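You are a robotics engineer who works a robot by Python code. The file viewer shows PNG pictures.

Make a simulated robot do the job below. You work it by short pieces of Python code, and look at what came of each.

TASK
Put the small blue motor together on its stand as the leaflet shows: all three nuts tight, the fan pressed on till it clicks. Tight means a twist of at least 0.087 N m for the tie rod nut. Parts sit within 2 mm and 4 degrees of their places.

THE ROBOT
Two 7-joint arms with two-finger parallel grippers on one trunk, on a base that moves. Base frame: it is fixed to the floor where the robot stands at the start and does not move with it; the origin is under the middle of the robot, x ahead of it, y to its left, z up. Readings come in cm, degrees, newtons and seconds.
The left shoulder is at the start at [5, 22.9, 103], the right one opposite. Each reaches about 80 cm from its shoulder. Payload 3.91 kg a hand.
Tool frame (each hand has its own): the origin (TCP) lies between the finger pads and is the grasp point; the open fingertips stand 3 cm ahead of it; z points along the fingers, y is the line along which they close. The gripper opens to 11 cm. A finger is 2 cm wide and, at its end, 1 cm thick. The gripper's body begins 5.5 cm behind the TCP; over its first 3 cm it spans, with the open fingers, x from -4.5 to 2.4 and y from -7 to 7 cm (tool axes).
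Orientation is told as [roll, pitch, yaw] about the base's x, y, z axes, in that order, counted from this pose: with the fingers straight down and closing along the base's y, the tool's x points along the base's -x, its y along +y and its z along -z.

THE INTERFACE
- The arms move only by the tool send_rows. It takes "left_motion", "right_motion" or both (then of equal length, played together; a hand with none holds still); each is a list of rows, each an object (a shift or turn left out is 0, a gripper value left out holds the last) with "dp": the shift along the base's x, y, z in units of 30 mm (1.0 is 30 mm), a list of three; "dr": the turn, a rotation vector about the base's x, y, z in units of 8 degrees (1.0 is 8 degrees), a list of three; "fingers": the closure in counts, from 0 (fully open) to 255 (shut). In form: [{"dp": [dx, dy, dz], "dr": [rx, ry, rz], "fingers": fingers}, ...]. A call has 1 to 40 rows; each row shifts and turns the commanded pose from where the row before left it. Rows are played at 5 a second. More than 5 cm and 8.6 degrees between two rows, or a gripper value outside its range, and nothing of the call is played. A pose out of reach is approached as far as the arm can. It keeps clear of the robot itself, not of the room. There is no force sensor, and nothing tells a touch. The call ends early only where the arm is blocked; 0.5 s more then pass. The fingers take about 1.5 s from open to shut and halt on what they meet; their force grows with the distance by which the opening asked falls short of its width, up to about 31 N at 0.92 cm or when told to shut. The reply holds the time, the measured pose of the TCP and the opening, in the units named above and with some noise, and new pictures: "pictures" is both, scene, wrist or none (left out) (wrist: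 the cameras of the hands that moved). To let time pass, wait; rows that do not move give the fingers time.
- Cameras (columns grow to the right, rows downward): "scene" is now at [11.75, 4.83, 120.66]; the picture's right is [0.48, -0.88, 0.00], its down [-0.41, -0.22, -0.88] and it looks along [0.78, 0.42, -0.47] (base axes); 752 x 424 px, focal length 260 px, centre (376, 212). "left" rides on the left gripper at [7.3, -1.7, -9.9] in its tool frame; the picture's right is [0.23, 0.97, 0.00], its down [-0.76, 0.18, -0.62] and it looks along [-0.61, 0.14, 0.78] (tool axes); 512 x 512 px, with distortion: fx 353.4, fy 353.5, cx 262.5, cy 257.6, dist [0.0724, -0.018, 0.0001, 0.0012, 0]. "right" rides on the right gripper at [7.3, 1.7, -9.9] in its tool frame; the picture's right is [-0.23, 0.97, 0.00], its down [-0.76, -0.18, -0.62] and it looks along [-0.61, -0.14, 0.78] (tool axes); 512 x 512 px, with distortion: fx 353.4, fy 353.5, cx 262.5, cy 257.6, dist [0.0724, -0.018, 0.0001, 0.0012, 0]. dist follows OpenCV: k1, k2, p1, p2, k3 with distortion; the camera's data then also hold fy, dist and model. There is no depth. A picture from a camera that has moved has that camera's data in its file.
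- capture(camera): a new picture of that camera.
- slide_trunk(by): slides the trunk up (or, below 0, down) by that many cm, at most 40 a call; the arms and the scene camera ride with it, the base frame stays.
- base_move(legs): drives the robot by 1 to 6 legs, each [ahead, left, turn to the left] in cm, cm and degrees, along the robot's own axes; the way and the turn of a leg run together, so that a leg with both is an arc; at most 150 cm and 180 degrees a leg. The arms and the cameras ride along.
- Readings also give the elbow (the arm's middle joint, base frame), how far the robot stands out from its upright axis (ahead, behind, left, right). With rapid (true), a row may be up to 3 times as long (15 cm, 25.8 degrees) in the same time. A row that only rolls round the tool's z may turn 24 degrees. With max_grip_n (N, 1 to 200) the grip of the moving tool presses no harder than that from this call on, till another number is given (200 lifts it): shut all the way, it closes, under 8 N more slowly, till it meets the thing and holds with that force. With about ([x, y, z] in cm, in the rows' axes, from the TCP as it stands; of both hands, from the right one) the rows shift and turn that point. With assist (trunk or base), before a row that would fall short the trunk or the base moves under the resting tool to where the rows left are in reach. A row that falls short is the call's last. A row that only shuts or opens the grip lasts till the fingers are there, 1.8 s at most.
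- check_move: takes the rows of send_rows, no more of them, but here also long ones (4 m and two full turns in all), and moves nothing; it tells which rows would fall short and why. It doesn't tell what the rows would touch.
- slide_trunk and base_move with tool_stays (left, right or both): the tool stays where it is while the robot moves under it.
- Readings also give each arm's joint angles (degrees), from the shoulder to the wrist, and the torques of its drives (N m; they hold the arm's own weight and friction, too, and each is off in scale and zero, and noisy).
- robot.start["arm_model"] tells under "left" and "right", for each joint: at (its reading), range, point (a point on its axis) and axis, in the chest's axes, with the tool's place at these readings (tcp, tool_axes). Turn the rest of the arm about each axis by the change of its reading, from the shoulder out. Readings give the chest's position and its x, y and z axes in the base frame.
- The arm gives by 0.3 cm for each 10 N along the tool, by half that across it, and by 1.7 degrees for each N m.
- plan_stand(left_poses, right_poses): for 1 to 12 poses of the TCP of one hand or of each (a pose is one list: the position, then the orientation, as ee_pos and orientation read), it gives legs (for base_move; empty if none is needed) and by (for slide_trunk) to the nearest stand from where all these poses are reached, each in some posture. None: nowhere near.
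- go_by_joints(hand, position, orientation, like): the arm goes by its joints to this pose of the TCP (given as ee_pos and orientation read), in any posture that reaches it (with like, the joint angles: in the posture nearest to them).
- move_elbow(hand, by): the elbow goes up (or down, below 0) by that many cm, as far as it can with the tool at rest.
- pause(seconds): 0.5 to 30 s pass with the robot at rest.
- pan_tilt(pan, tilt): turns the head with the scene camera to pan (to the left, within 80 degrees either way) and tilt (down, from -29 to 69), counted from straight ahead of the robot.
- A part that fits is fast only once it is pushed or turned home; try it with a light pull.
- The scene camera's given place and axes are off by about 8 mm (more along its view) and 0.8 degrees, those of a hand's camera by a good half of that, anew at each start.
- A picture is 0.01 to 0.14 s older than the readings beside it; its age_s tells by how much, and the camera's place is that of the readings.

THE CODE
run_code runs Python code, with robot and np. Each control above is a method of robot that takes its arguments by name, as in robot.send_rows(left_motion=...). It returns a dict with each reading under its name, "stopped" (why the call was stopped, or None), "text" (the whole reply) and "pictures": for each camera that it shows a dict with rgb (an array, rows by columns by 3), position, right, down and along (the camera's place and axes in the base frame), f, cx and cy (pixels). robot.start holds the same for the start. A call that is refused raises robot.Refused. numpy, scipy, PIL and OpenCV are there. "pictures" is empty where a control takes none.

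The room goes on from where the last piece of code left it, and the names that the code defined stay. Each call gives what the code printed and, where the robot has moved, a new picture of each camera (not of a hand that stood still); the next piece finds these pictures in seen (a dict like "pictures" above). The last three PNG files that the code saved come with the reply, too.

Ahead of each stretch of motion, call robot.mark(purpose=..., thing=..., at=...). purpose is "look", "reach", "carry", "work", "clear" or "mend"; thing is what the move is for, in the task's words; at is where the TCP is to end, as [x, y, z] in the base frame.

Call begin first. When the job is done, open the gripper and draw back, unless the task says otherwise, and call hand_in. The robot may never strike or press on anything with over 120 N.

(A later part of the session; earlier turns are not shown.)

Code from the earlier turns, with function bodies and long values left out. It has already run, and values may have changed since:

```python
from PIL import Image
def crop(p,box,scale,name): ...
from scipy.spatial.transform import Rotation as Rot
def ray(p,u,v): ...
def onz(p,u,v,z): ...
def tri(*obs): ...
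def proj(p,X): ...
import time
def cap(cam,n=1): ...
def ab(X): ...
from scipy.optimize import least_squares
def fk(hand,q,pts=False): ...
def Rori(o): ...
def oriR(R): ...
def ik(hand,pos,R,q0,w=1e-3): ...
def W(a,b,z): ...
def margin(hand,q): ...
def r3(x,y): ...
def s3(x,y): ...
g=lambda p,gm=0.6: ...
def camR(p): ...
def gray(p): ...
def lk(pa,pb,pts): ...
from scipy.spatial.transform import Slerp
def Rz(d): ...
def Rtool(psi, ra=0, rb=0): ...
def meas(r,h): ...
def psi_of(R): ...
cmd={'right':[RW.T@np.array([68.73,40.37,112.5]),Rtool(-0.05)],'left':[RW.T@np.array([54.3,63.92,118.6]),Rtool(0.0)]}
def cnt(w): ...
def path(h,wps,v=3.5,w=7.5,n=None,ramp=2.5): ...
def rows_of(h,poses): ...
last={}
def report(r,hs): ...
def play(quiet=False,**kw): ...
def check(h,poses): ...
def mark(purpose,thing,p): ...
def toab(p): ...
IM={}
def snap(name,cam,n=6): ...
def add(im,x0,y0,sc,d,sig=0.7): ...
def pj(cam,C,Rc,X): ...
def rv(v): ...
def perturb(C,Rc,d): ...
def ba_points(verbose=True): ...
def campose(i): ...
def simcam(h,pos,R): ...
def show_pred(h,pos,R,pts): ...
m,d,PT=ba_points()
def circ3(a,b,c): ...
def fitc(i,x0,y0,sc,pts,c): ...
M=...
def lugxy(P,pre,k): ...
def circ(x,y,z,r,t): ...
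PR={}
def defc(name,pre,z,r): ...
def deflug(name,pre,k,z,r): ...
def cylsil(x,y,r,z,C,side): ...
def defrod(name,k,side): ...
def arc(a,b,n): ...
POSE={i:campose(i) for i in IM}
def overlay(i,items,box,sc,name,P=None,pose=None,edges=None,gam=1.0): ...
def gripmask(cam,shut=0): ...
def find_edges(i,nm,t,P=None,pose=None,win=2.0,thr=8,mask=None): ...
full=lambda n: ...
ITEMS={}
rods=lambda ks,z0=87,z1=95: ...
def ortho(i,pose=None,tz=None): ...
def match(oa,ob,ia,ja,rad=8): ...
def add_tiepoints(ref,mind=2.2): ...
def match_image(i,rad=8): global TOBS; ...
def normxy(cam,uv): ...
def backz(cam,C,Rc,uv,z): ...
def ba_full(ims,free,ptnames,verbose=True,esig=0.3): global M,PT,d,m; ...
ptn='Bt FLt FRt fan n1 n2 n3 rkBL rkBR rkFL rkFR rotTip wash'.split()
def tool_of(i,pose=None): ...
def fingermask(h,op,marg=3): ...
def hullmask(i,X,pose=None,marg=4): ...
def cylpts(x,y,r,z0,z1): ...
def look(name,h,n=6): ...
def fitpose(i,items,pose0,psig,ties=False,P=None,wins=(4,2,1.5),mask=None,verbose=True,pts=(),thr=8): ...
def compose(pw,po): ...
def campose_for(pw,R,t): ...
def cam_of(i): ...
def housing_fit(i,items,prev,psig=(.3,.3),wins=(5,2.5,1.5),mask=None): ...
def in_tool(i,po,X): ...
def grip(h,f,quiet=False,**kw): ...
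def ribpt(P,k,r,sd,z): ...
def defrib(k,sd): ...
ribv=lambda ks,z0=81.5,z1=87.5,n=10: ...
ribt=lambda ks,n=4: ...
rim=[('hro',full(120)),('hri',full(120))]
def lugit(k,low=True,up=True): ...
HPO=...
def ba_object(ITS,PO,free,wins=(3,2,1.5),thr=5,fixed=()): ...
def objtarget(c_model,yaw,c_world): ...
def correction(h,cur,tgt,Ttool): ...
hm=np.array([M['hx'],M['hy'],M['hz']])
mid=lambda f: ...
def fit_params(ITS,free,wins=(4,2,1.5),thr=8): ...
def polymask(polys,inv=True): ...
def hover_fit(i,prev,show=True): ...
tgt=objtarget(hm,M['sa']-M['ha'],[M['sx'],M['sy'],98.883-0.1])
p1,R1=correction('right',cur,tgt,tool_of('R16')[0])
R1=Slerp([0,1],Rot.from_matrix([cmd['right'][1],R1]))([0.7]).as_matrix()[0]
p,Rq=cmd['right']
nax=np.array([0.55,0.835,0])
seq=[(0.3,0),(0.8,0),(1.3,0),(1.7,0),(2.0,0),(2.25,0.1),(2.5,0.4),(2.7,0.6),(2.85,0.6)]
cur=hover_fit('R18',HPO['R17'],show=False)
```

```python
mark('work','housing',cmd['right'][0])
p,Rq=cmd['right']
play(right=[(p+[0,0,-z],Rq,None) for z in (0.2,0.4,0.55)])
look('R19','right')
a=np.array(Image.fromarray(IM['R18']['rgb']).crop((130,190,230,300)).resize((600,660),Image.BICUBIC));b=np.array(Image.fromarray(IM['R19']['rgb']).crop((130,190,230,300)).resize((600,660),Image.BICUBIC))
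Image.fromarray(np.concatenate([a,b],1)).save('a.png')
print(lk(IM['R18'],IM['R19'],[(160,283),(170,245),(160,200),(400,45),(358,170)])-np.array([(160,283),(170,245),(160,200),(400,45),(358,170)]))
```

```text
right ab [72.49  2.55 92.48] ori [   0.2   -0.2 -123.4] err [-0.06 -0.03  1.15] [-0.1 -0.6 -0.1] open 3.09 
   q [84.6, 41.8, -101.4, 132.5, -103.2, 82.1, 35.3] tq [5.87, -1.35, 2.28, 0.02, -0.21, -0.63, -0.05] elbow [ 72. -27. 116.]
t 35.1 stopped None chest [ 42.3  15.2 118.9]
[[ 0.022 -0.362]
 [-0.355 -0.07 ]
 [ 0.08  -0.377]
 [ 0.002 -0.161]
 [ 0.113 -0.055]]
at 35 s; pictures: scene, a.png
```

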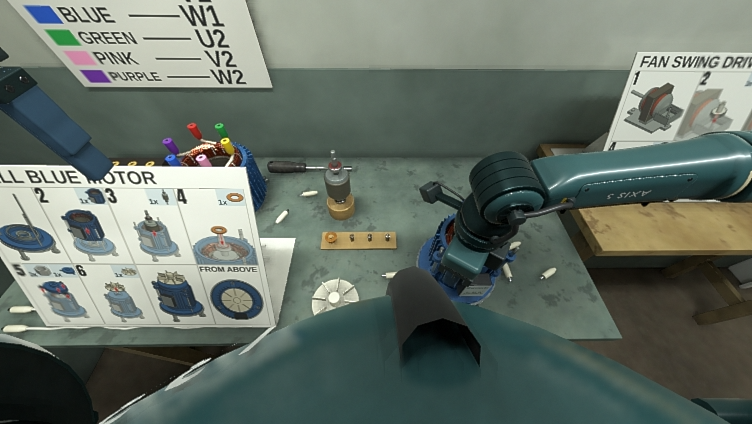

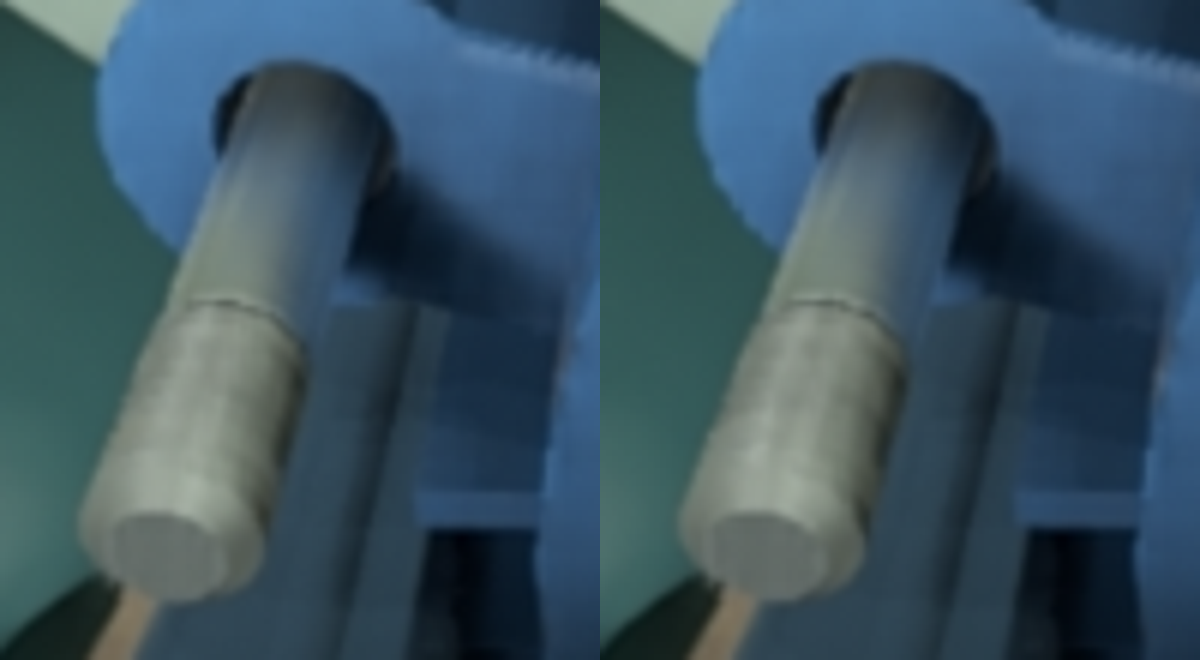

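```python
C,Rc=HPO['R18'];D=(normxy('right',[(157.7,282.7)])@Rc.T)[0];rx=np.array(lugxy(M,'h',1));tt=(rx-C[:2])@D[:2]/(D[:2]@D[:2]);Xt=C+tt*D
print('tip above rim',Xt[2]-M['hz'],'lateral',Xt[:2]-rx,' expected if seated',M['rodz']-(M['stz']+M['hz']-M['tz']))
print('leaflet corner',tri((cam_of('S3'),177,38.7),(cam_of('S4'),247,169)),backz('scene',*POSE['S3'],[(242,298.5),(275,193)],M['tz']))
p,Rq=cmd['right']
mark('clear','housing',(72.5,2.5,103))
play(right=[(p+[0,0,0.5],Rq,None),(p+[0,0,1.0],Rq,None),(p+[0,0,1.1],Rq,cnt(5.0)),(p+[0,0,1.1],Rq,cnt(5.0))],quiet=True)
cmd['right'][0]=cmd['right'][0]+[-0.06,-0.03,0];cmd['right'][1]=rv([-0.1,-0.1,-0.1])@cmd['right'][1]
pr=path('right',[(cmd['right'][0]+[0,0,6],cmd['right'][1]),((73,0.5,104),Rtool(-123.5),cnt(7))],v=2.5)
pl=path('left',[((80,32,115),Rtool(0)),((88,24.4,107),Rtool(0))],v=3.5)
check('left',pl)
mark('reach','rotor',(92.7,24.4,98))
play(right=pr,left=pl)
look('R20','right');look('L20','left')
crop(IM['L20'],(100,0,420,340),3.5,'a.png')
```

```text
tip above rim 1.6577192793728557 lateral [-0.001  0.002]  expected if seated 1.589933654527485
leaflet corner (array([ 79.954,  34.041, 106.38 ]), [0.01, 0.01]) [[65.577 34.527 79.727]
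 [84.774 34.491 79.727]]
left hand would fall short: row 10, 11, 12 (row 10: joint 1, 2 at its end (1 is at the shoulder); short by 1.0 cm and 0.0 degrees; another posture of the arm reaches the last pose; with assist the robot looks for a place from which the rows are in reach)
left ab [ 86.09  26.45 109.11] ori [ 0.  -0.1 -0. ] err [-1.91  2.05  2.11] [-0.  -0.1 -0. ] open 11.0 
   q [-65.6, 147.1, 76.3, 102.4, -70.1, 85.9, -113.7] tq [12.96, 0.11, 5.78, -1.59, 0.06, -0.06, -0.02] elbow [ 72.  53. 130.]
right ab [ 72.86   0.39 104.04] ori [  -0.2    0.  -123.2] err [-0.14 -0.11  0.04] [0.1 0.2 0.3] open 6.97 
   q [98.8, 47.8, -89.2, 134.5, -80.5, 90.9, 30.1] tq [9.67, -1.14, 4.97, -1.34, 0.08, 0.13, 0.07] elbow [ 69. -29. 122.]
t 38.9 stopped None chest [ 42.4  15.1 118.8]
at 39 s; pictures: scene, right, left, a.png
```

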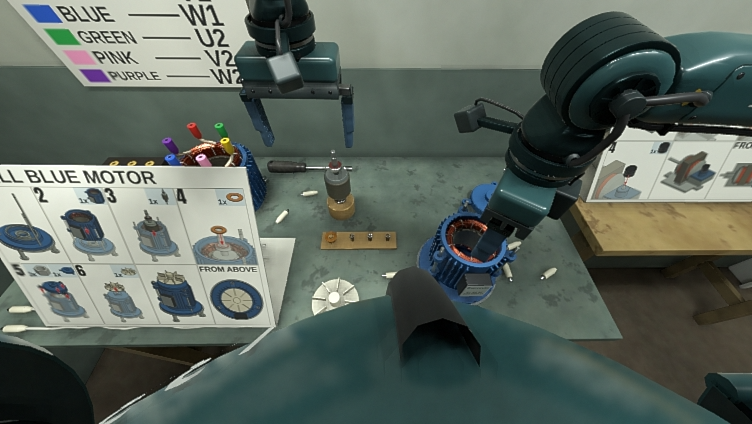

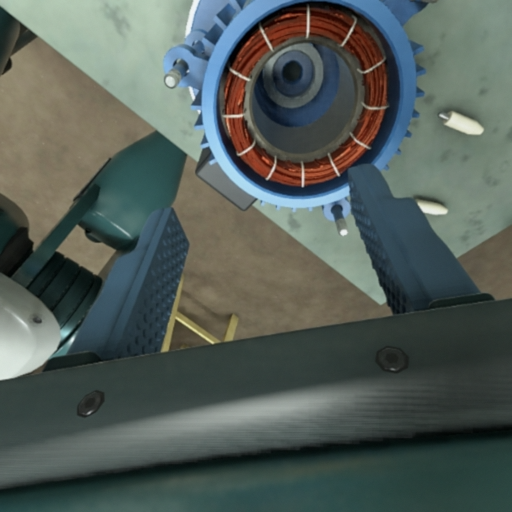

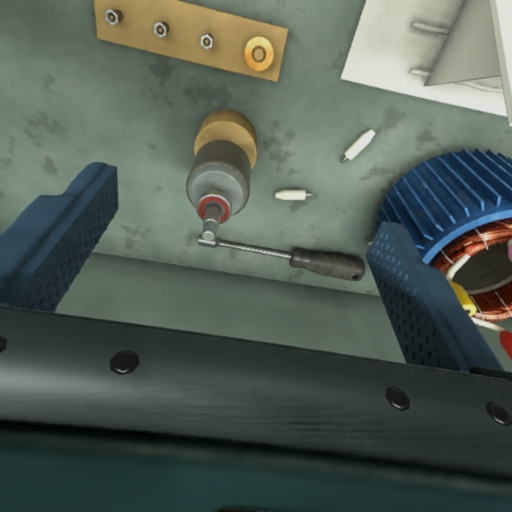

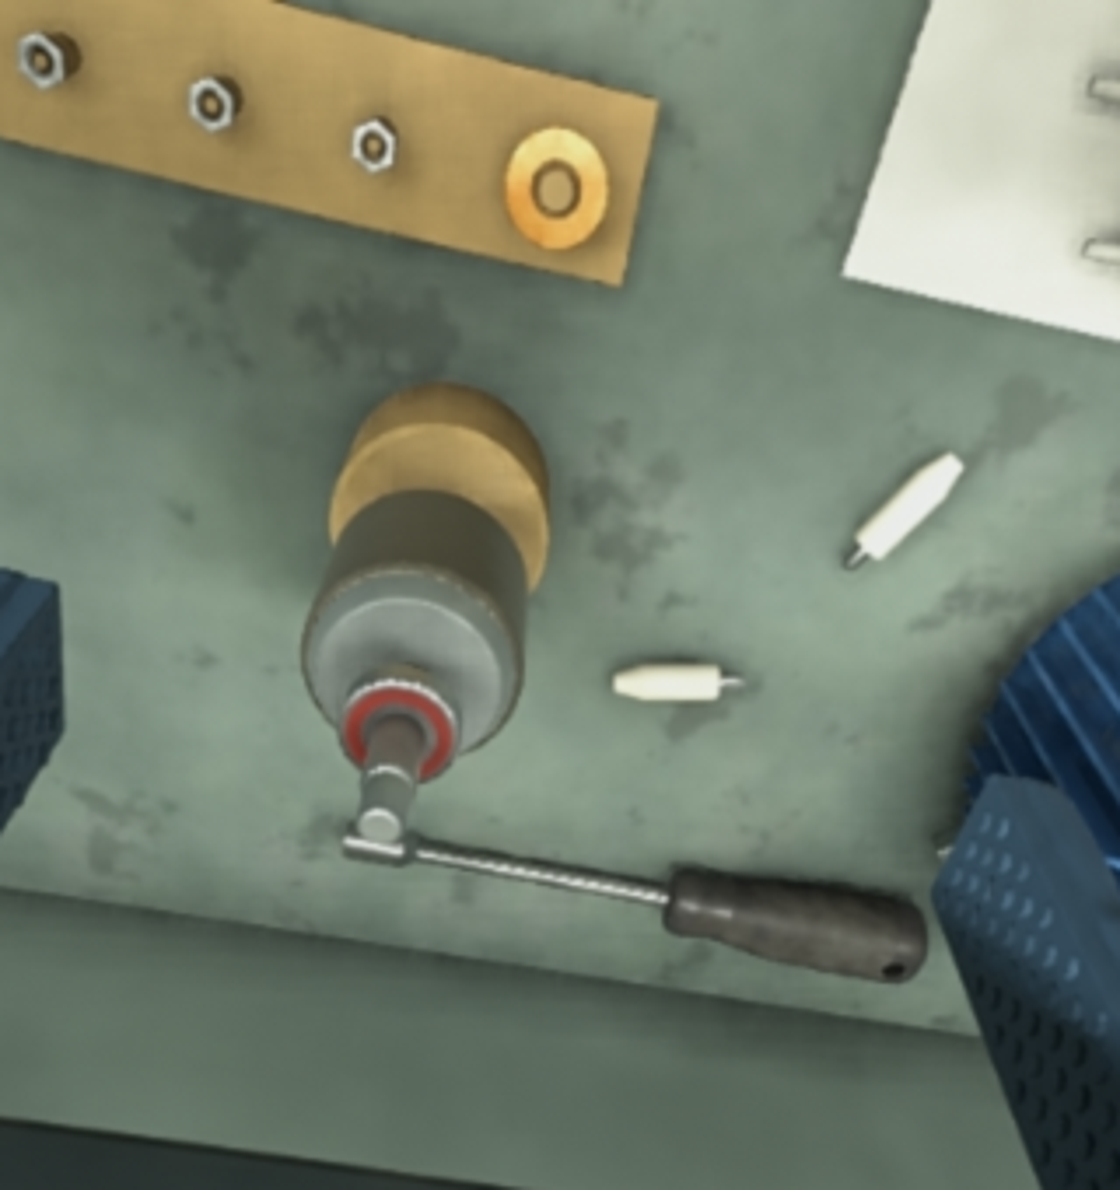

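```python
cmd['left']=list(meas(last['r'],'left'));cmd['left'][1]=Rtool(0)
def checkw(h,wps):
    r=robot.check_move(**{h+'_motion':rows_of(h,[(np.array(p,float),R,None) for p,R in wps])});print(r['text'])
checkw('right',[((86,15,106),Rtool(-123)),((92.7,24.4,104),Rtool(-123)),((92.7,24.4,97),Rtool(-123)),((92.7,24.4,104),Rtool(-123)),((86,13,117),Rtool(-123)),((75.9,0.2,117),Rtool(-123)),((75.9,0.2,100),Rtool(-123)),((75.9,0.2,106),Rtool(-123)),((84,26,100),Rtool(-123)),((84,26,84.5),Rtool(-123)),((84,26,95),Rtool(-150)),((70.3,23.9,95),Rtool(-180)),((70.3,23.9,83.5),Rtool(-180))])
checkw('left',[((78,37,116),Rtool(0)),((68,48,119),Rtool(0))])
crop(IM['L20'],(170,100,270,260),7,'a.png')
crop(IM['R3'],(290,155,380,300),8,'b.png')
crop(IM['S3'],(300,55,360,180),9,'c.png')
```

```text
right hand would fall short: row 2, 3, 4, 5, 9, 10, 11, 12, 13 (row 2: the arm would meet the other arm; short by 8.2 cm and 0.0 degrees; another posture of the arm reaches the last pose; with assist the robot looks for a place from which the rows are in reach)
every row is in reach
at 39 s; pictures: scene, a.png, b.png, c.png
```

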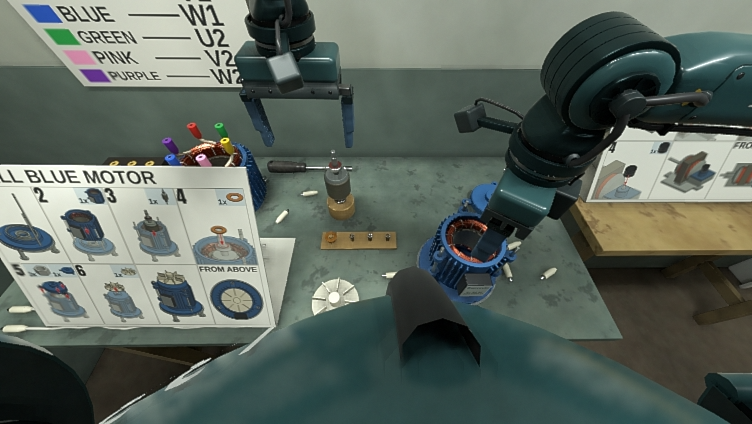

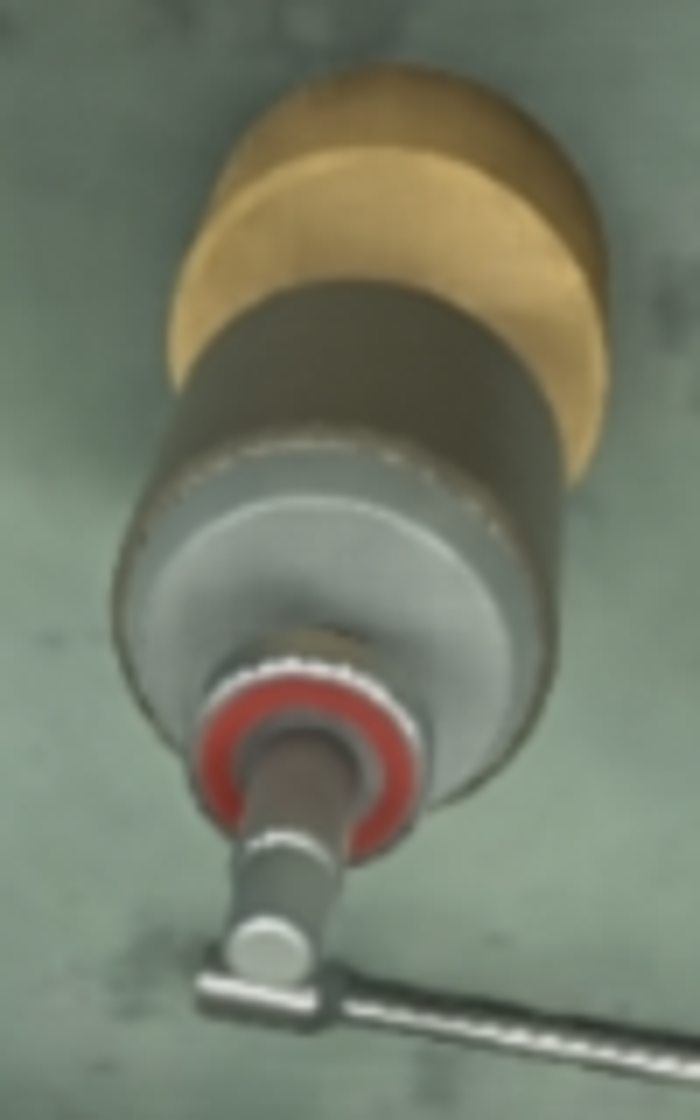

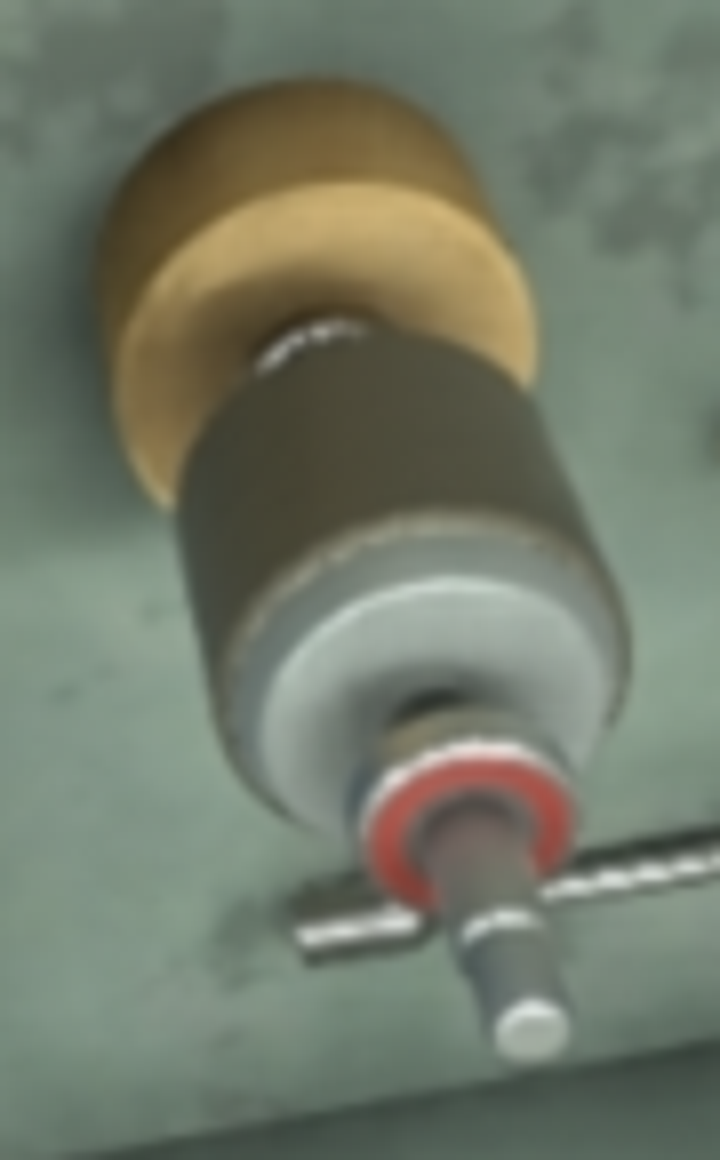

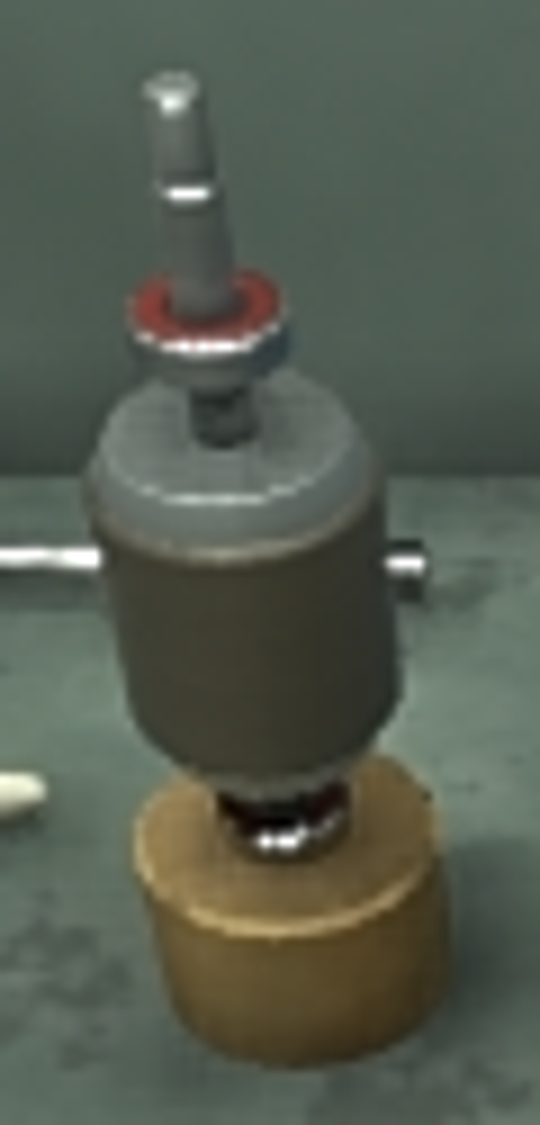

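```python
POSE['L20']=fitpose('L20',[],campose('L20'),(.15,.15),ties=True,wins=(2,2),pts=[(PT['rkFL'],(100+659/3.5,101/3.5)),(PT['rkBL'],(100+622/3.5,286/3.5))])
rc=np.array([92.69,24.42])
print('tip',tri((cam_of('L20'),170+268/7,100+953/7),(cam_of('R3'),290+533/8,155+1033/8),(cam_of('S3'),300+172/9,55+88/9)))
def fitc2(obs,c=rc):
    def f(x): return np.concatenate([np.linalg.norm(backz(IM[i]['cam'],*POSE[i],np.array(p)/sc+[x0,y0],x[0])[:,:2]-c,axis=1)-x[1] for i,x0,y0,sc,p in obs])
    r=least_squares(f,[90,2]);return r.x.round(2),r.fun.round(2)
l=lambda *p:('L20',170,100,7,p);q=lambda *p:('R3',290,155,8,p);w=lambda *p:('S3',300,55,9,p)
print('block top',fitc2([l((380,147),(168,340),(608,380)),q((350,182),(115,400),(538,340)),w((275,935),(135,845),(440,835))]))
print('body bottom',fitc2([l((360,279),(200,355),(530,375)),q((200,450),(500,352)),w((270,786),(140,728),(395,715))]))
print('body top',fitc2([l((330,430),(112,610),(557,660)),q((440,512),(632,660),(218,720)),w((230,560),(88,475),(385,470))]))
print('ring top',fitc2([l((320,496),(140,630),(508,670)),q((450,578),(262,730),(612,700)),w((225,503),(102,440),(365,440))]))
print('red outer',fitc2([l((305,675),(200,760),(415,780)),q((470,757),(368,845),(575,820)),w((133,305),(278,300),(205,337))]))
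print('step',fitc2([l((288,838),(245,852),(332,860)),q((500,920),(462,935),(543,922)),w((186,195))]))
print('lower brg top',fitc2([q((330,326),(262,368)),w((280,840),(222,808),(350,800))]))
pl=path('left',[((78,37,116),Rtool(0)),((68,48,119),Rtool(0))],v=3.5)
pr=path('right',[((82,12,106),Rtool(-123)),((90.5,22.0,106),Rtool(-123),cnt(5))],v=2.6)
print(len(pl),len(pr))
tail=[(np.array(p,float),R,None) for p,R in [((92.7,24.4,104),Rtool(-123)),((92.7,24.4,97),Rtool(-123)),((92.7,24.4,104),Rtool(-123)),((86,13,117),Rtool(-123)),((75.9,0.2,117),Rtool(-123)),((75.9,0.2,100),Rtool(-123)),((75.9,0.2,106),Rtool(-123)),((84,26,100),Rtool(-123)),((84,26,84.5),Rtool(-123)),((84,26,95),Rtool(-150)),((70.3,23.9,95),Rtool(-180)),((70.3,23.9,83.5),Rtool(-180))]]
A_=pr+tail;B_=pl+[pl[-1]]*(len(A_)-len(pl))
print(robot.check_move(right_motion=rows_of('right',A_),left_motion=rows_of('left',B_))['text'])
```

```text
L20 edges 0  ties 25 0.13 dx [-0.07  -0.053 -0.06   0.057 -0.028  0.092] sd [0.077 0.077 0.033 0.1   0.093 0.06 ]
tip (array([92.838, 24.462, 98.551]), [0.03, 0.04, 0.01])
block top (array([83.86,  3.16]), array([-0.12, -0.04,  0.08, -0.04, -0.04,  0.08,  0.06,  0.01,  0.  ]))
body bottom (array([87.  ,  2.51]), array([-0.12, -0.01,  0.01, -0.19,  0.19,  0.03,  0.06,  0.03]))
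body top (array([91.98,  2.64]), array([-0.13, -0.05,  0.1 , -0.08,  0.07, -0.04,  0.06, -0.04,  0.11]))
ring top (array([92.77,  2.2 ]), array([-0.12, -0.06, -0.03, -0.1 , -0.08,  0.08,  0.02, -0.01,  0.3 ]))
red outer (array([95.19,  1.2 ]), array([-0.04, -0.1 ,  0.05, -0.03, -0.02,  0.07,  0.02,  0.03,  0.02]))
step (array([97.18,  0.45]), array([-0.07, -0.05,  0.1 , -0.13,  0.02,  0.06,  0.06]))
lower brg top (array([84.67,  1.27]), array([-0.04, -0.08,  0.03,  0.  ,  0.09]))
11 14
every row is in reach
at 39 s; pictures: scene
```

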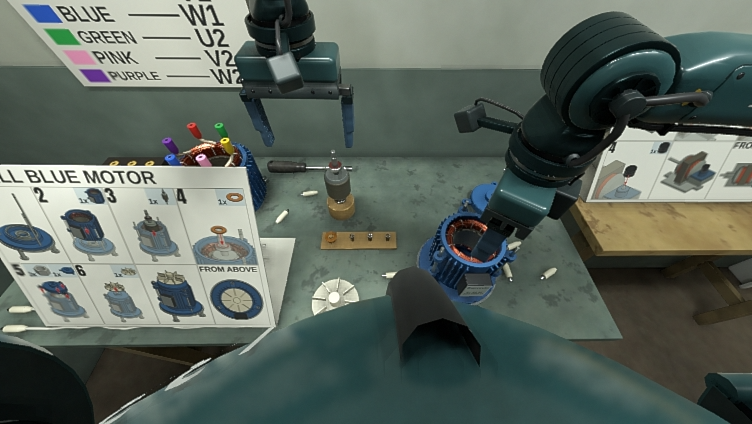

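```python
pr=path('right',[((82,12,106),Rtool(-123)),((92.83,24.46,104),Rtool(-123),cnt(5))],v=2.6)
print(robot.check_move(right_motion=rows_of('right',pr),left_motion=rows_of('left',pl+[pl[-1]]*(len(pr)-len(pl))))['text'])
mark('reach','rotor',(92.83,24.46,98.4))
play(right=pr,left=pl)
look('R21','right')
crop(IM['R21'],(100,0,420,340),3.5,'a.png')
```

```text
every row is in reach
left ab [ 67.87  47.94 118.93] ori [0. 0. 0.] err [-0.13 -0.06 -0.07] [0. 0. 0.] open 11.0 
   q [-27.1, 97.8, 68.6, 129.7, -55.6, 115.3, -126.2] tq [4.28, 7.8, 3.96, -2.73, 0.02, -0.01, -0.01] elbow [ 51.  68. 124.]
right ab [ 92.85  24.36 104.06] ori [  -0.4    0.1 -122.9] err [ 0.02 -0.1   0.06] [0.3 0.3 0.1] open 5.01 
   q [95.5, -7.9, -90.9, 55.5, -84.2, 91.5, 6.2] tq [16.01, 1.05, 4.72, -0.78, -0.02, 0.0, 0.12] elbow [ 78.  -2. 122.]
t 42.2 stopped None chest [ 42.5  15.2 119.2]
at 42 s; pictures: scene, right, left, a.png
```

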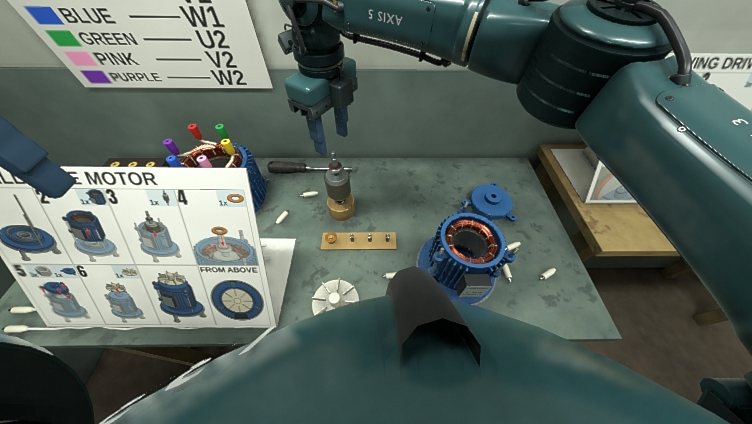

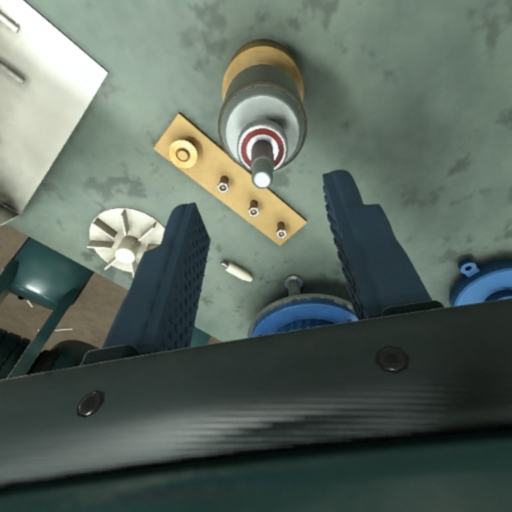

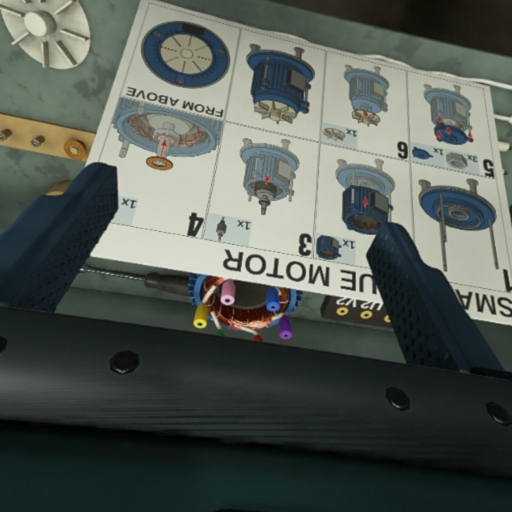

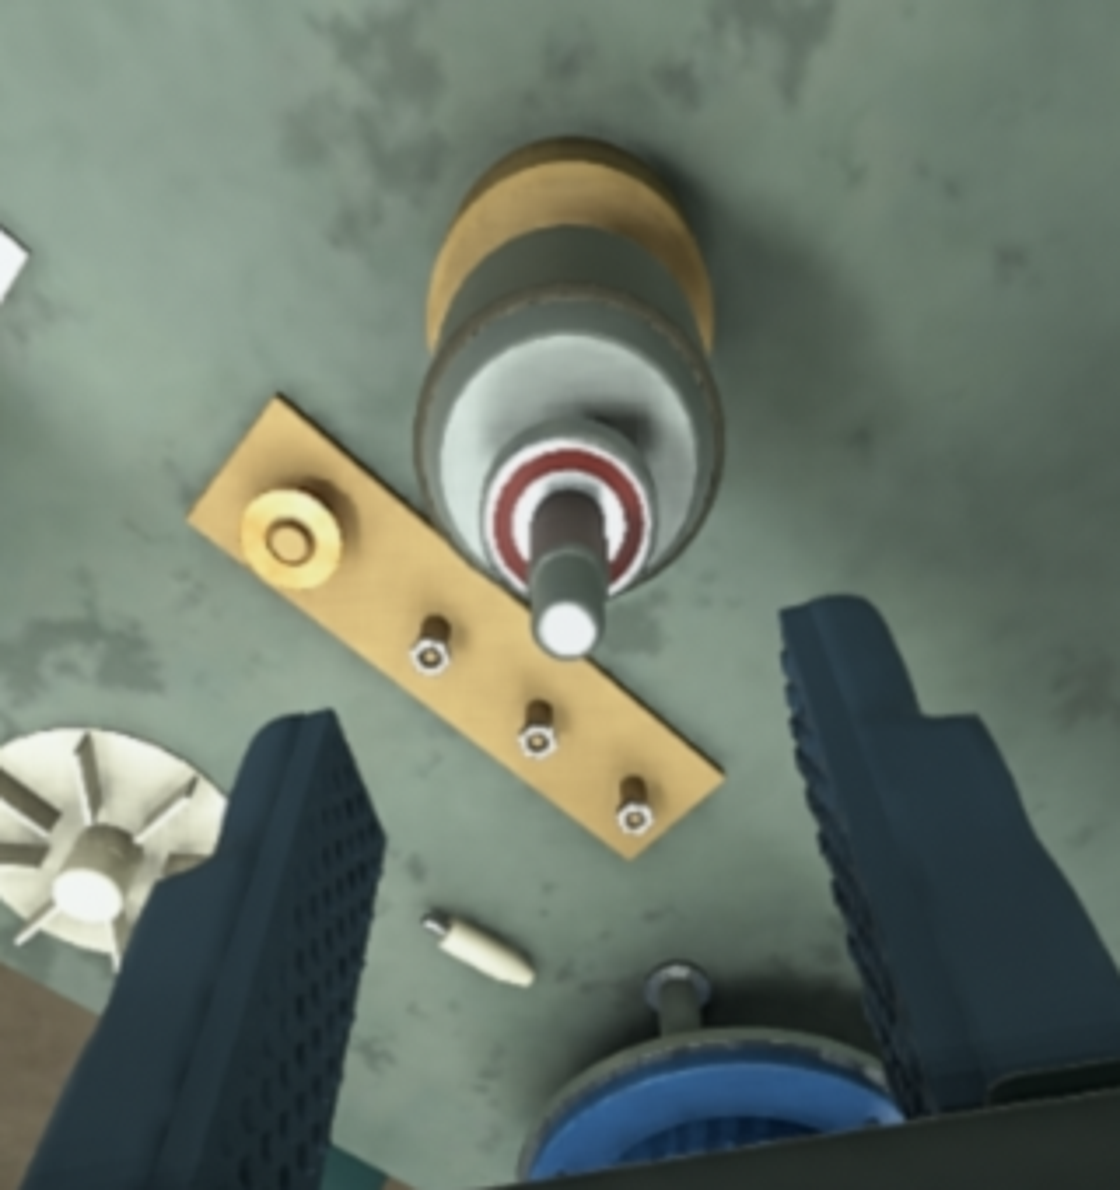

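```python
M.update(rx=92.83,ry=24.46,rtx=0.0,rty=0.0,rb=2.62,rzt=92.0,rzb=87.0,rr=2.2,rrz=92.8,rro=1.22,rri=0.85,rbz=95.1,rtr=0.4,rtz=98.55,rs=0.6,rs2=0.5,bkz=83.86,bkr=3.15,bkx=92.8,bky=24.45)
def rtilt(P,X): return X+np.outer(X[:,2]-92,[np.radians(P['rtx']),np.radians(P['rty']),0])-np.outer(np.radians(P['rtx'])*(X[:,0]-P['rx'])+np.radians(P['rty'])*(X[:,1]-P['ry']),[0,0,1])
def defr(name,z,r): PR[name]=lambda P,t,C:rtilt(P,circ(P['rx'],P['ry'],P[z],P[r],np.radians(t)+np.arctan2(C[1]-P['ry'],C[0]-P['rx'])))
defr('rbt','rzt','rb');defr('rbb','rzb','rb');defr('rr','rrz','rr');defr('rro','rbz','rro');defr('rri','rbz','rri');defr('rtip','rtz','rtr')
def defrs(name,r,sd): PR[name]=lambda P,t,C:rtilt(P,cylsil(P['rx'],P['ry'],P[r],t,C,sd))
for sd in (1,-1): defrs(f'rb{sd:+d}','rb',sd);defrs(f'rs{sd:+d}','rs',sd);defrs(f'rs2{sd:+d}','rs2',sd)
PR['bk']=lambda P,t,C:circ(P['bkx'],P['bky'],P['bkz'],P['bkr'],np.radians(t)+np.arctan2(C[1]-P['ry'],C[0]-P['rx']))
rit=[('rbb',arc(-55,55,24)),('rbt',arc(-135,-85,10)),('rbt',arc(85,135,10)),('rr',arc(-100,100,30)),('rro',arc(-120,120,24)),('rri',arc(-100,100,16)),('rtip',full(14)),('rb+1',np.linspace(88,91.5,8)),('rb-1',np.linspace(88,91.5,8)),('bk',arc(-80,80,20))]
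add('R21',100,0,3.5,dict(rkBL=(278,396),rkFL=(188,519),rkBR=(725,774),rkFR=(630,859),n3=(430,656),n2=(537,741),n1=(634,819),wash=(289,542),fan=(85,895)))
add('L20',100,0,3.5,dict(rkFL=(659,101),rkBL=(622,286),n1=(40,60),n2=(211,104),n3=(372,146),wash=(556,188)))
POSE['R21']=fitpose('R21',[],campose('R21'),(.1,.1),ties=True,wins=(2,2))
IM['R8']['mask']=fingermask('right',5.41)
for i in ('R8','R20'): POSE[i]=fitpose(i,[],campose(i),(.1,.1),ties=True,wins=(2,2))
ITEMS['R21']=rit;ITEMS['L20']=rit;ITEMS['R3']=ITEMS['R3']+rit
ITEMS['R20']=[('pko',full(36)),('pki',full(30)),('edge',np.linspace(-25,12,50))]
ITEMS['R5']=ITEMS['R5']+[('edge',np.linspace(-20,8,30))]
ITEMS['R8']=[('ch',full(14)),('pko',full(30)),('pki',full(24)),('spo',full(60)),('spi',full(60))]+rods('B')
ims=['R3','R5','R6','R7','R8','R20','R21','L3','L20','S3','S4']
for i in ims:
    if i not in d:
        C,Rc=campose(i);C2,R2=POSE[i];d[i]=np.r_[Rc.T@(C2-C),Rot.from_matrix(Rc.T@R2).as_rotvec(degrees=True)]
M0=dict(M)
free='sx sy sa rodr rodz spz spo spi pkz pko pki hx hy ha hz cx cy ca clz cbz chr clh tz ex eang rx ry rtx rty rb rzt rzb rr rrz rro rri rbz rtr rtz bkz bkr bkx bky'.split()
Mold=dict(M)
for k in ('hlu','hll'): M['d'+k]=M[k]-M['hz']
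t0=time.time()
for win in (3,1.5):
    E={i:[find_edges(i,*x,win=win) for x in ITEMS[i]] for i in ims if i in ITEMS}
    ba_full(ims,free+['hlu','hll'],[p for p in ptn if p!='rotTip'],verbose=win<2)
print(time.time()-t0)
overlay('R21',rit,(200,30,330,200),7,'a.png',edges=E['R21'])
overlay('R20',ITEMS['R20']+[('hol',full(20))],(150,0,450,250),4,'b.png',edges=E['R20'])
```

```text
R21 edges 0  ties 12 0.14 dx [ 0.016 -0.016 -0.116  0.018  0.033 -0.051] sd [0.055 0.049 0.029 0.072 0.075 0.054]
R8 edges 0  ties 5 0.37 dx [-0.004 -0.033 -0.026  0.019 -0.02   0.016] sd [0.052 0.048 0.059 0.09  0.091 0.087]
R20 edges 0  ties 5 0.13 dx [-0.019 -0.066 -0.027  0.027  0.014 -0.033] sd [0.065 0.072 0.076 0.091 0.079 0.094]
prior:0.0(45) ptR3:0.5(20) eR3:0.6(496) ptR5:0.4(6) eR5:0.4(364) ptR6:0.5(6) eR6:0.8(396) eR8:0.7(98) eR20:0.9(103) ptR21:0.4(18) eR21:0.8(161) ptL3:0.2(10) ptL20:0.5(12) eL20:0.5(164) ptS3:0.4(24) ptS4:0.4(24) tR6R3:0.8(14) tR5R3:5.1(2) tR6R5:0.9(38) tR3L3:0.3(20) tR6S3:0.4(22) tR5S3:0.5(38) tR3S3:0.4(48) tR6R7:1.0(8) tR3R7:3.8(2) tR6L20:0.9(2) tR3L20:0.6(48) tR6R21:0.6(2) tR3R21:0.8(22) tR6R8:2.6(10) tR6R20:0.6(4) tR5R20:0.8(6)
right [-0.024 -0.085  0.433  0.537 -0.     0.438] [0.018 0.016 0.026 0.042 0.058 0.066]
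left [ 0.442 -0.343 -0.153  0.298 -0.156  0.293] [0.025 0.03  0.028 0.088 0.078 0.084]
scene [-1.27  -0.26   0.802  0.435  0.233 -0.762] [0.094 0.082 0.079 0.075 0.087 0.093]
R3 [-0.176 -0.084 -0.107  0.049 -0.026  0.019]
R5 [ 0.039 -0.07   0.076 -0.026  0.028  0.081]
R6 [ 0.019 -0.017  0.006  0.002 -0.043  0.011]
R7 [ 0.     0.024 -0.028 -0.017 -0.009 -0.018]
R8 [ 0.035 -0.047 -0.079  0.004 -0.007 -0.034]
R20 [-0.046 -0.071  0.037 -0.003  0.038 -0.002]
R21 [ 0.013  0.042 -0.091  0.078  0.023 -0.026]
L3 [-0.012  0.015 -0.004 -0.028 -0.025 -0.008]
L20 [-0.097 -0.04  -0.047  0.049 -0.011  0.023]
S3 [-0.004 -0.016 -0.01   0.011  0.01  -0.01 ]
S4 [-0.002  0.013  0.014 -0.004 -0.006  0.003]
sx=75.882±0.040, sy=0.166±0.042, sa=1.044±0.084, rodr=0.272±0.002, rodz=96.705±0.053, spz=86.658±0.044, spo=4.367±0.003, spi=3.986±0.003, pkz=86.058±0.045, pko=2.099±0.003, pki=1.507±0.004, hx=98.655±0.035, hy=8.817±0.039, ha=20.973±0.086, hz=88.592±0.044, cx=95.409±0.051, cy=-13.043±0.042, ca=-23.241±0.106, clz=80.830±0.049, cbz=83.041±0.048, chr=0.645±0.006, clh=0.314±0.005, tz=79.667±0.045, ex=63.465±0.043, eang=-1.059±0.087, rx=92.883±0.038, ry=24.468±0.038, rtx=-0.310±0.075, rty=-0.039±0.053, rb=2.694±0.005, rzt=91.710±0.049, rzb=87.087±0.050, rr=2.156±0.005, rrz=92.463±0.048, rro=1.172±0.005, rri=0.847±0.007, rbz=94.880±0.048, rtr=0.412±0.005, rtz=98.474±0.047, bkz=83.472±0.057, bkr=3.200±0.007, bkx=92.908±0.039, bky=24.472±0.039, hlu=87.640±0.044, hll=81.613±0.049
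{'Bt': [82.28, 0.28, 96.7], 'FLt': [73.07, 5.92, 96.71], 'FRt': [73.29, -5.68, 96.7], 'fan': [70.19, 23.86, 82.39], 'n1': [84.1, 13.32, 82.06], 'n2': [84.03, 17.32, 82.08], 'n3': [83.97, 21.3, 82.07], 'rkBL': [86.01, 28.33, 80.19], 'rkBR': [86.37, 11.41, 80.09], 'rkFL': [81.68, 28.2, 80.2], 'rkFR': [82.01, 11.3, 80.18], 'wash': [83.86, 26.0, 81.95]}
83.49711561203003
at 42 s; pictures: a.png, b.png
```

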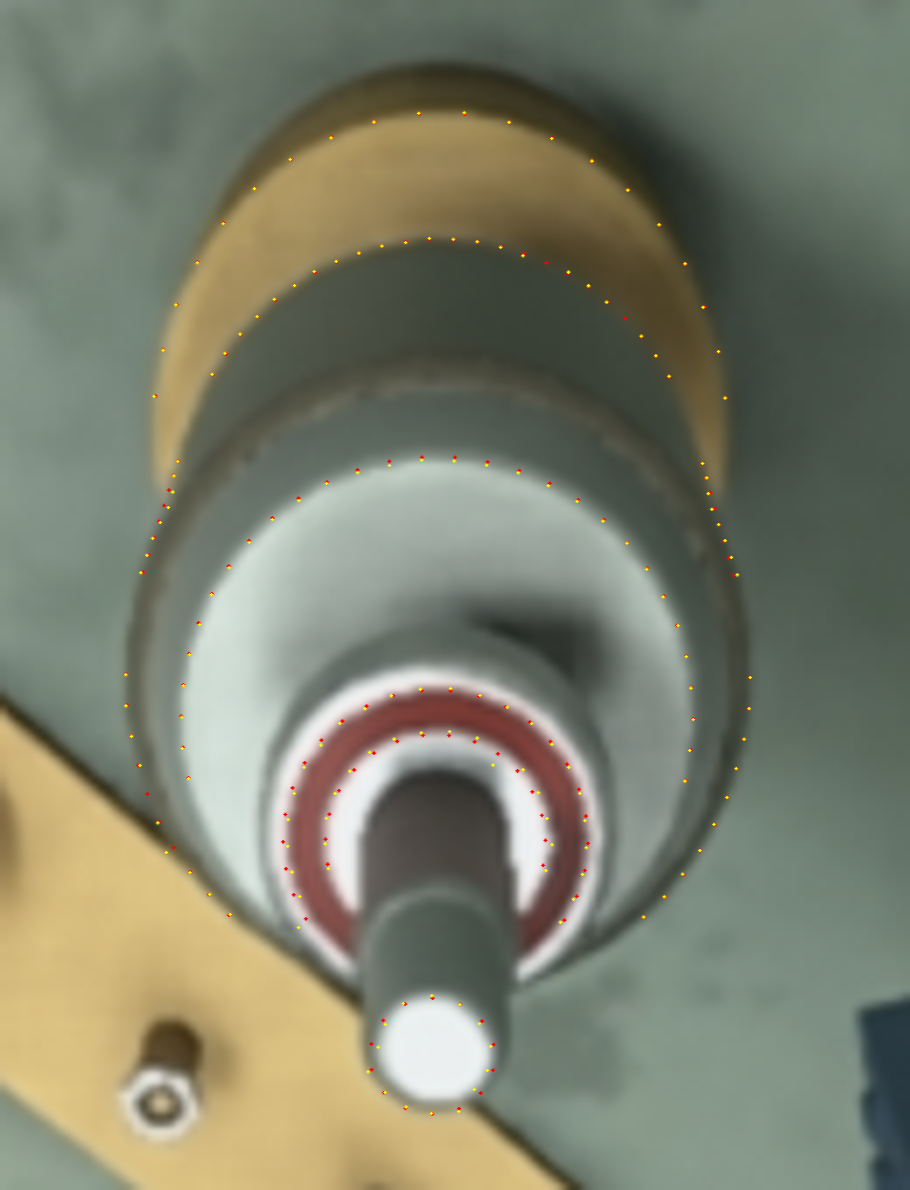

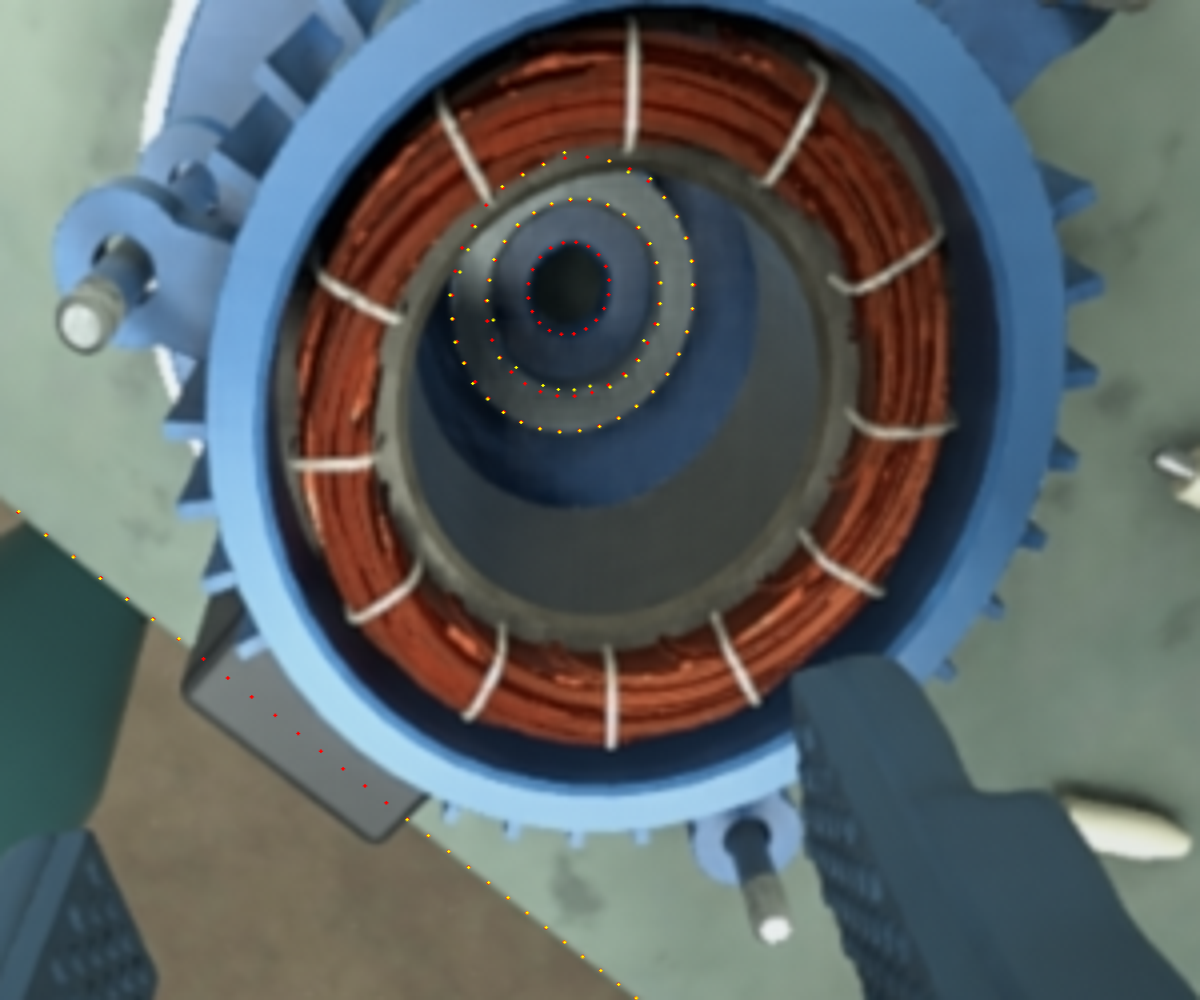

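```python
dz=M['tz']-Mold['tz']
for k in ('flz','stz','holz'): M[k]+=-0.045
for k in ('hz','hlu','hll','hlb','hub','ribz','borez','boreb'): M[k]=Mold[k]+(95.1-Mold['hz'])
M.update(hx=M['sx'],hy=M['sy'],ha=M['sa'])
hseat=rim+ribt([13,14,15,16,-2,-3,-4,-5])+[('hUL',arc(-90,20,10))]
po=fitpose('R20',hseat,POSE['R20'],(.2,.05),wins=(4,2,1.5));R,t=compose(POSE['R20'],po)
hs=R@[M['hx'],M['hy'],M['hz']]+t;print('seated top',hs,Rot.from_matrix(R).as_rotvec(degrees=True),'seat+9',M['stz']+8.93)
dzz=hs[2]-M['hz']
for k in ('hz','hlu','hll','hlb','hub','ribz','borez','boreb'): M[k]+=dzz
M.update(hx=hs[0],hy=hs[1],ha=M['ha']+Rot.from_matrix(R).as_rotvec(degrees=True)[2])
fit_params({'R20':[('bore',arc(150,330,50)),('bore',arc(0,130,30)),('boreb',arc(170,290,30))]},['borez','borer','boreb'],thr=4,wins=(3,2))
T,Rr=tool_of('R21');want=rtilt(M,np.array([[M['rx'],M['ry'],96.2]]))[0]+[0,0,2.0]
dR=Rtool(-123)@Rr.T;print(want-T,Rot.from_matrix(dR).as_rotvec(degrees=True))
play(right=path('right',[(cmd['right'][0]+want-T,dR@cmd['right'][1],cnt(3.2))],v=1.6))
look('R22','right')
rnear=[('rbb',arc(-50,50,24)),('rbt',arc(-125,-80,14)),('rbt',arc(80,125,14)),('rr',arc(-100,100,40)),('rro',arc(-110,110,30)),('rri',arc(-90,90,16)),('rtip',full(20)),('rb+1',np.linspace(88,91.5,8)),('rb-1',np.linspace(88,91.5,8))]
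RPO={}
def rotor_fit(i,prev,psig=(.3,.3),wins=(5,2.5,1.5),items=None):
    RPO[i]=fitpose(i,items or rnear,prev,psig,wins=wins,thr=6)
    ax=rtilt(M,np.array([[M['rx'],M['ry'],z] for z in (98.47,96.2,80)]))
    print('axis in tool',np.array([in_tool(i,RPO[i],x) for x in ax]).round(3).tolist())
rotor_fit('R22',POSE['R22'],(.15,.1))
overlay('R22',rnear,(170,50,370,290),5,'a.png',pose=RPO['R22'],edges=last['es'])
```

```text
R20 edges 260 0.31 ties 0  dx [-0.048 -0.013  0.065  0.008  0.065 -0.128] sd [0.043 0.016 0.01  0.048 0.116 0.052]
seated top [75.928  0.15  95.161] [-0.026 -0.013 -0.141] seat+9 95.10623040824487
n 113 mad 0.1343617637216155 borez=93.085±0.009, borer=2.770±0.002, boreb=88.323±0.017
[-0.005  0.077 -5.783] [-0.324 -0.163 -0.08 ]
right ab [92.86 24.54 98.29] ori [   0.2    0.1 -122.9] err [ 0.04 -0.    0.07] [ 0.3 -0.1  0.2] open 3.16 
   q [90.3, -8.0, -94.5, 56.3, -87.5, 86.3, 7.0] tq [15.32, -0.29, 4.82, -0.93, 0.03, 0.02, 0.03] elbow [ 78.  -2. 119.]
t 43.9 stopped None chest [ 42.5  15.2 119.2]
R22 edges 150 0.39 ties 0  dx [-0.061  0.009 -0.114 -0.063  0.353  0.052] sd [0.025 0.012 0.022 0.053 0.107 0.118]
axis in tool [[-0.047, 0.014, -0.121], [-0.037, 0.004, 2.149], [0.039, -0.067, 18.349]]
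at 44 s; pictures: scene, right, a.png
```

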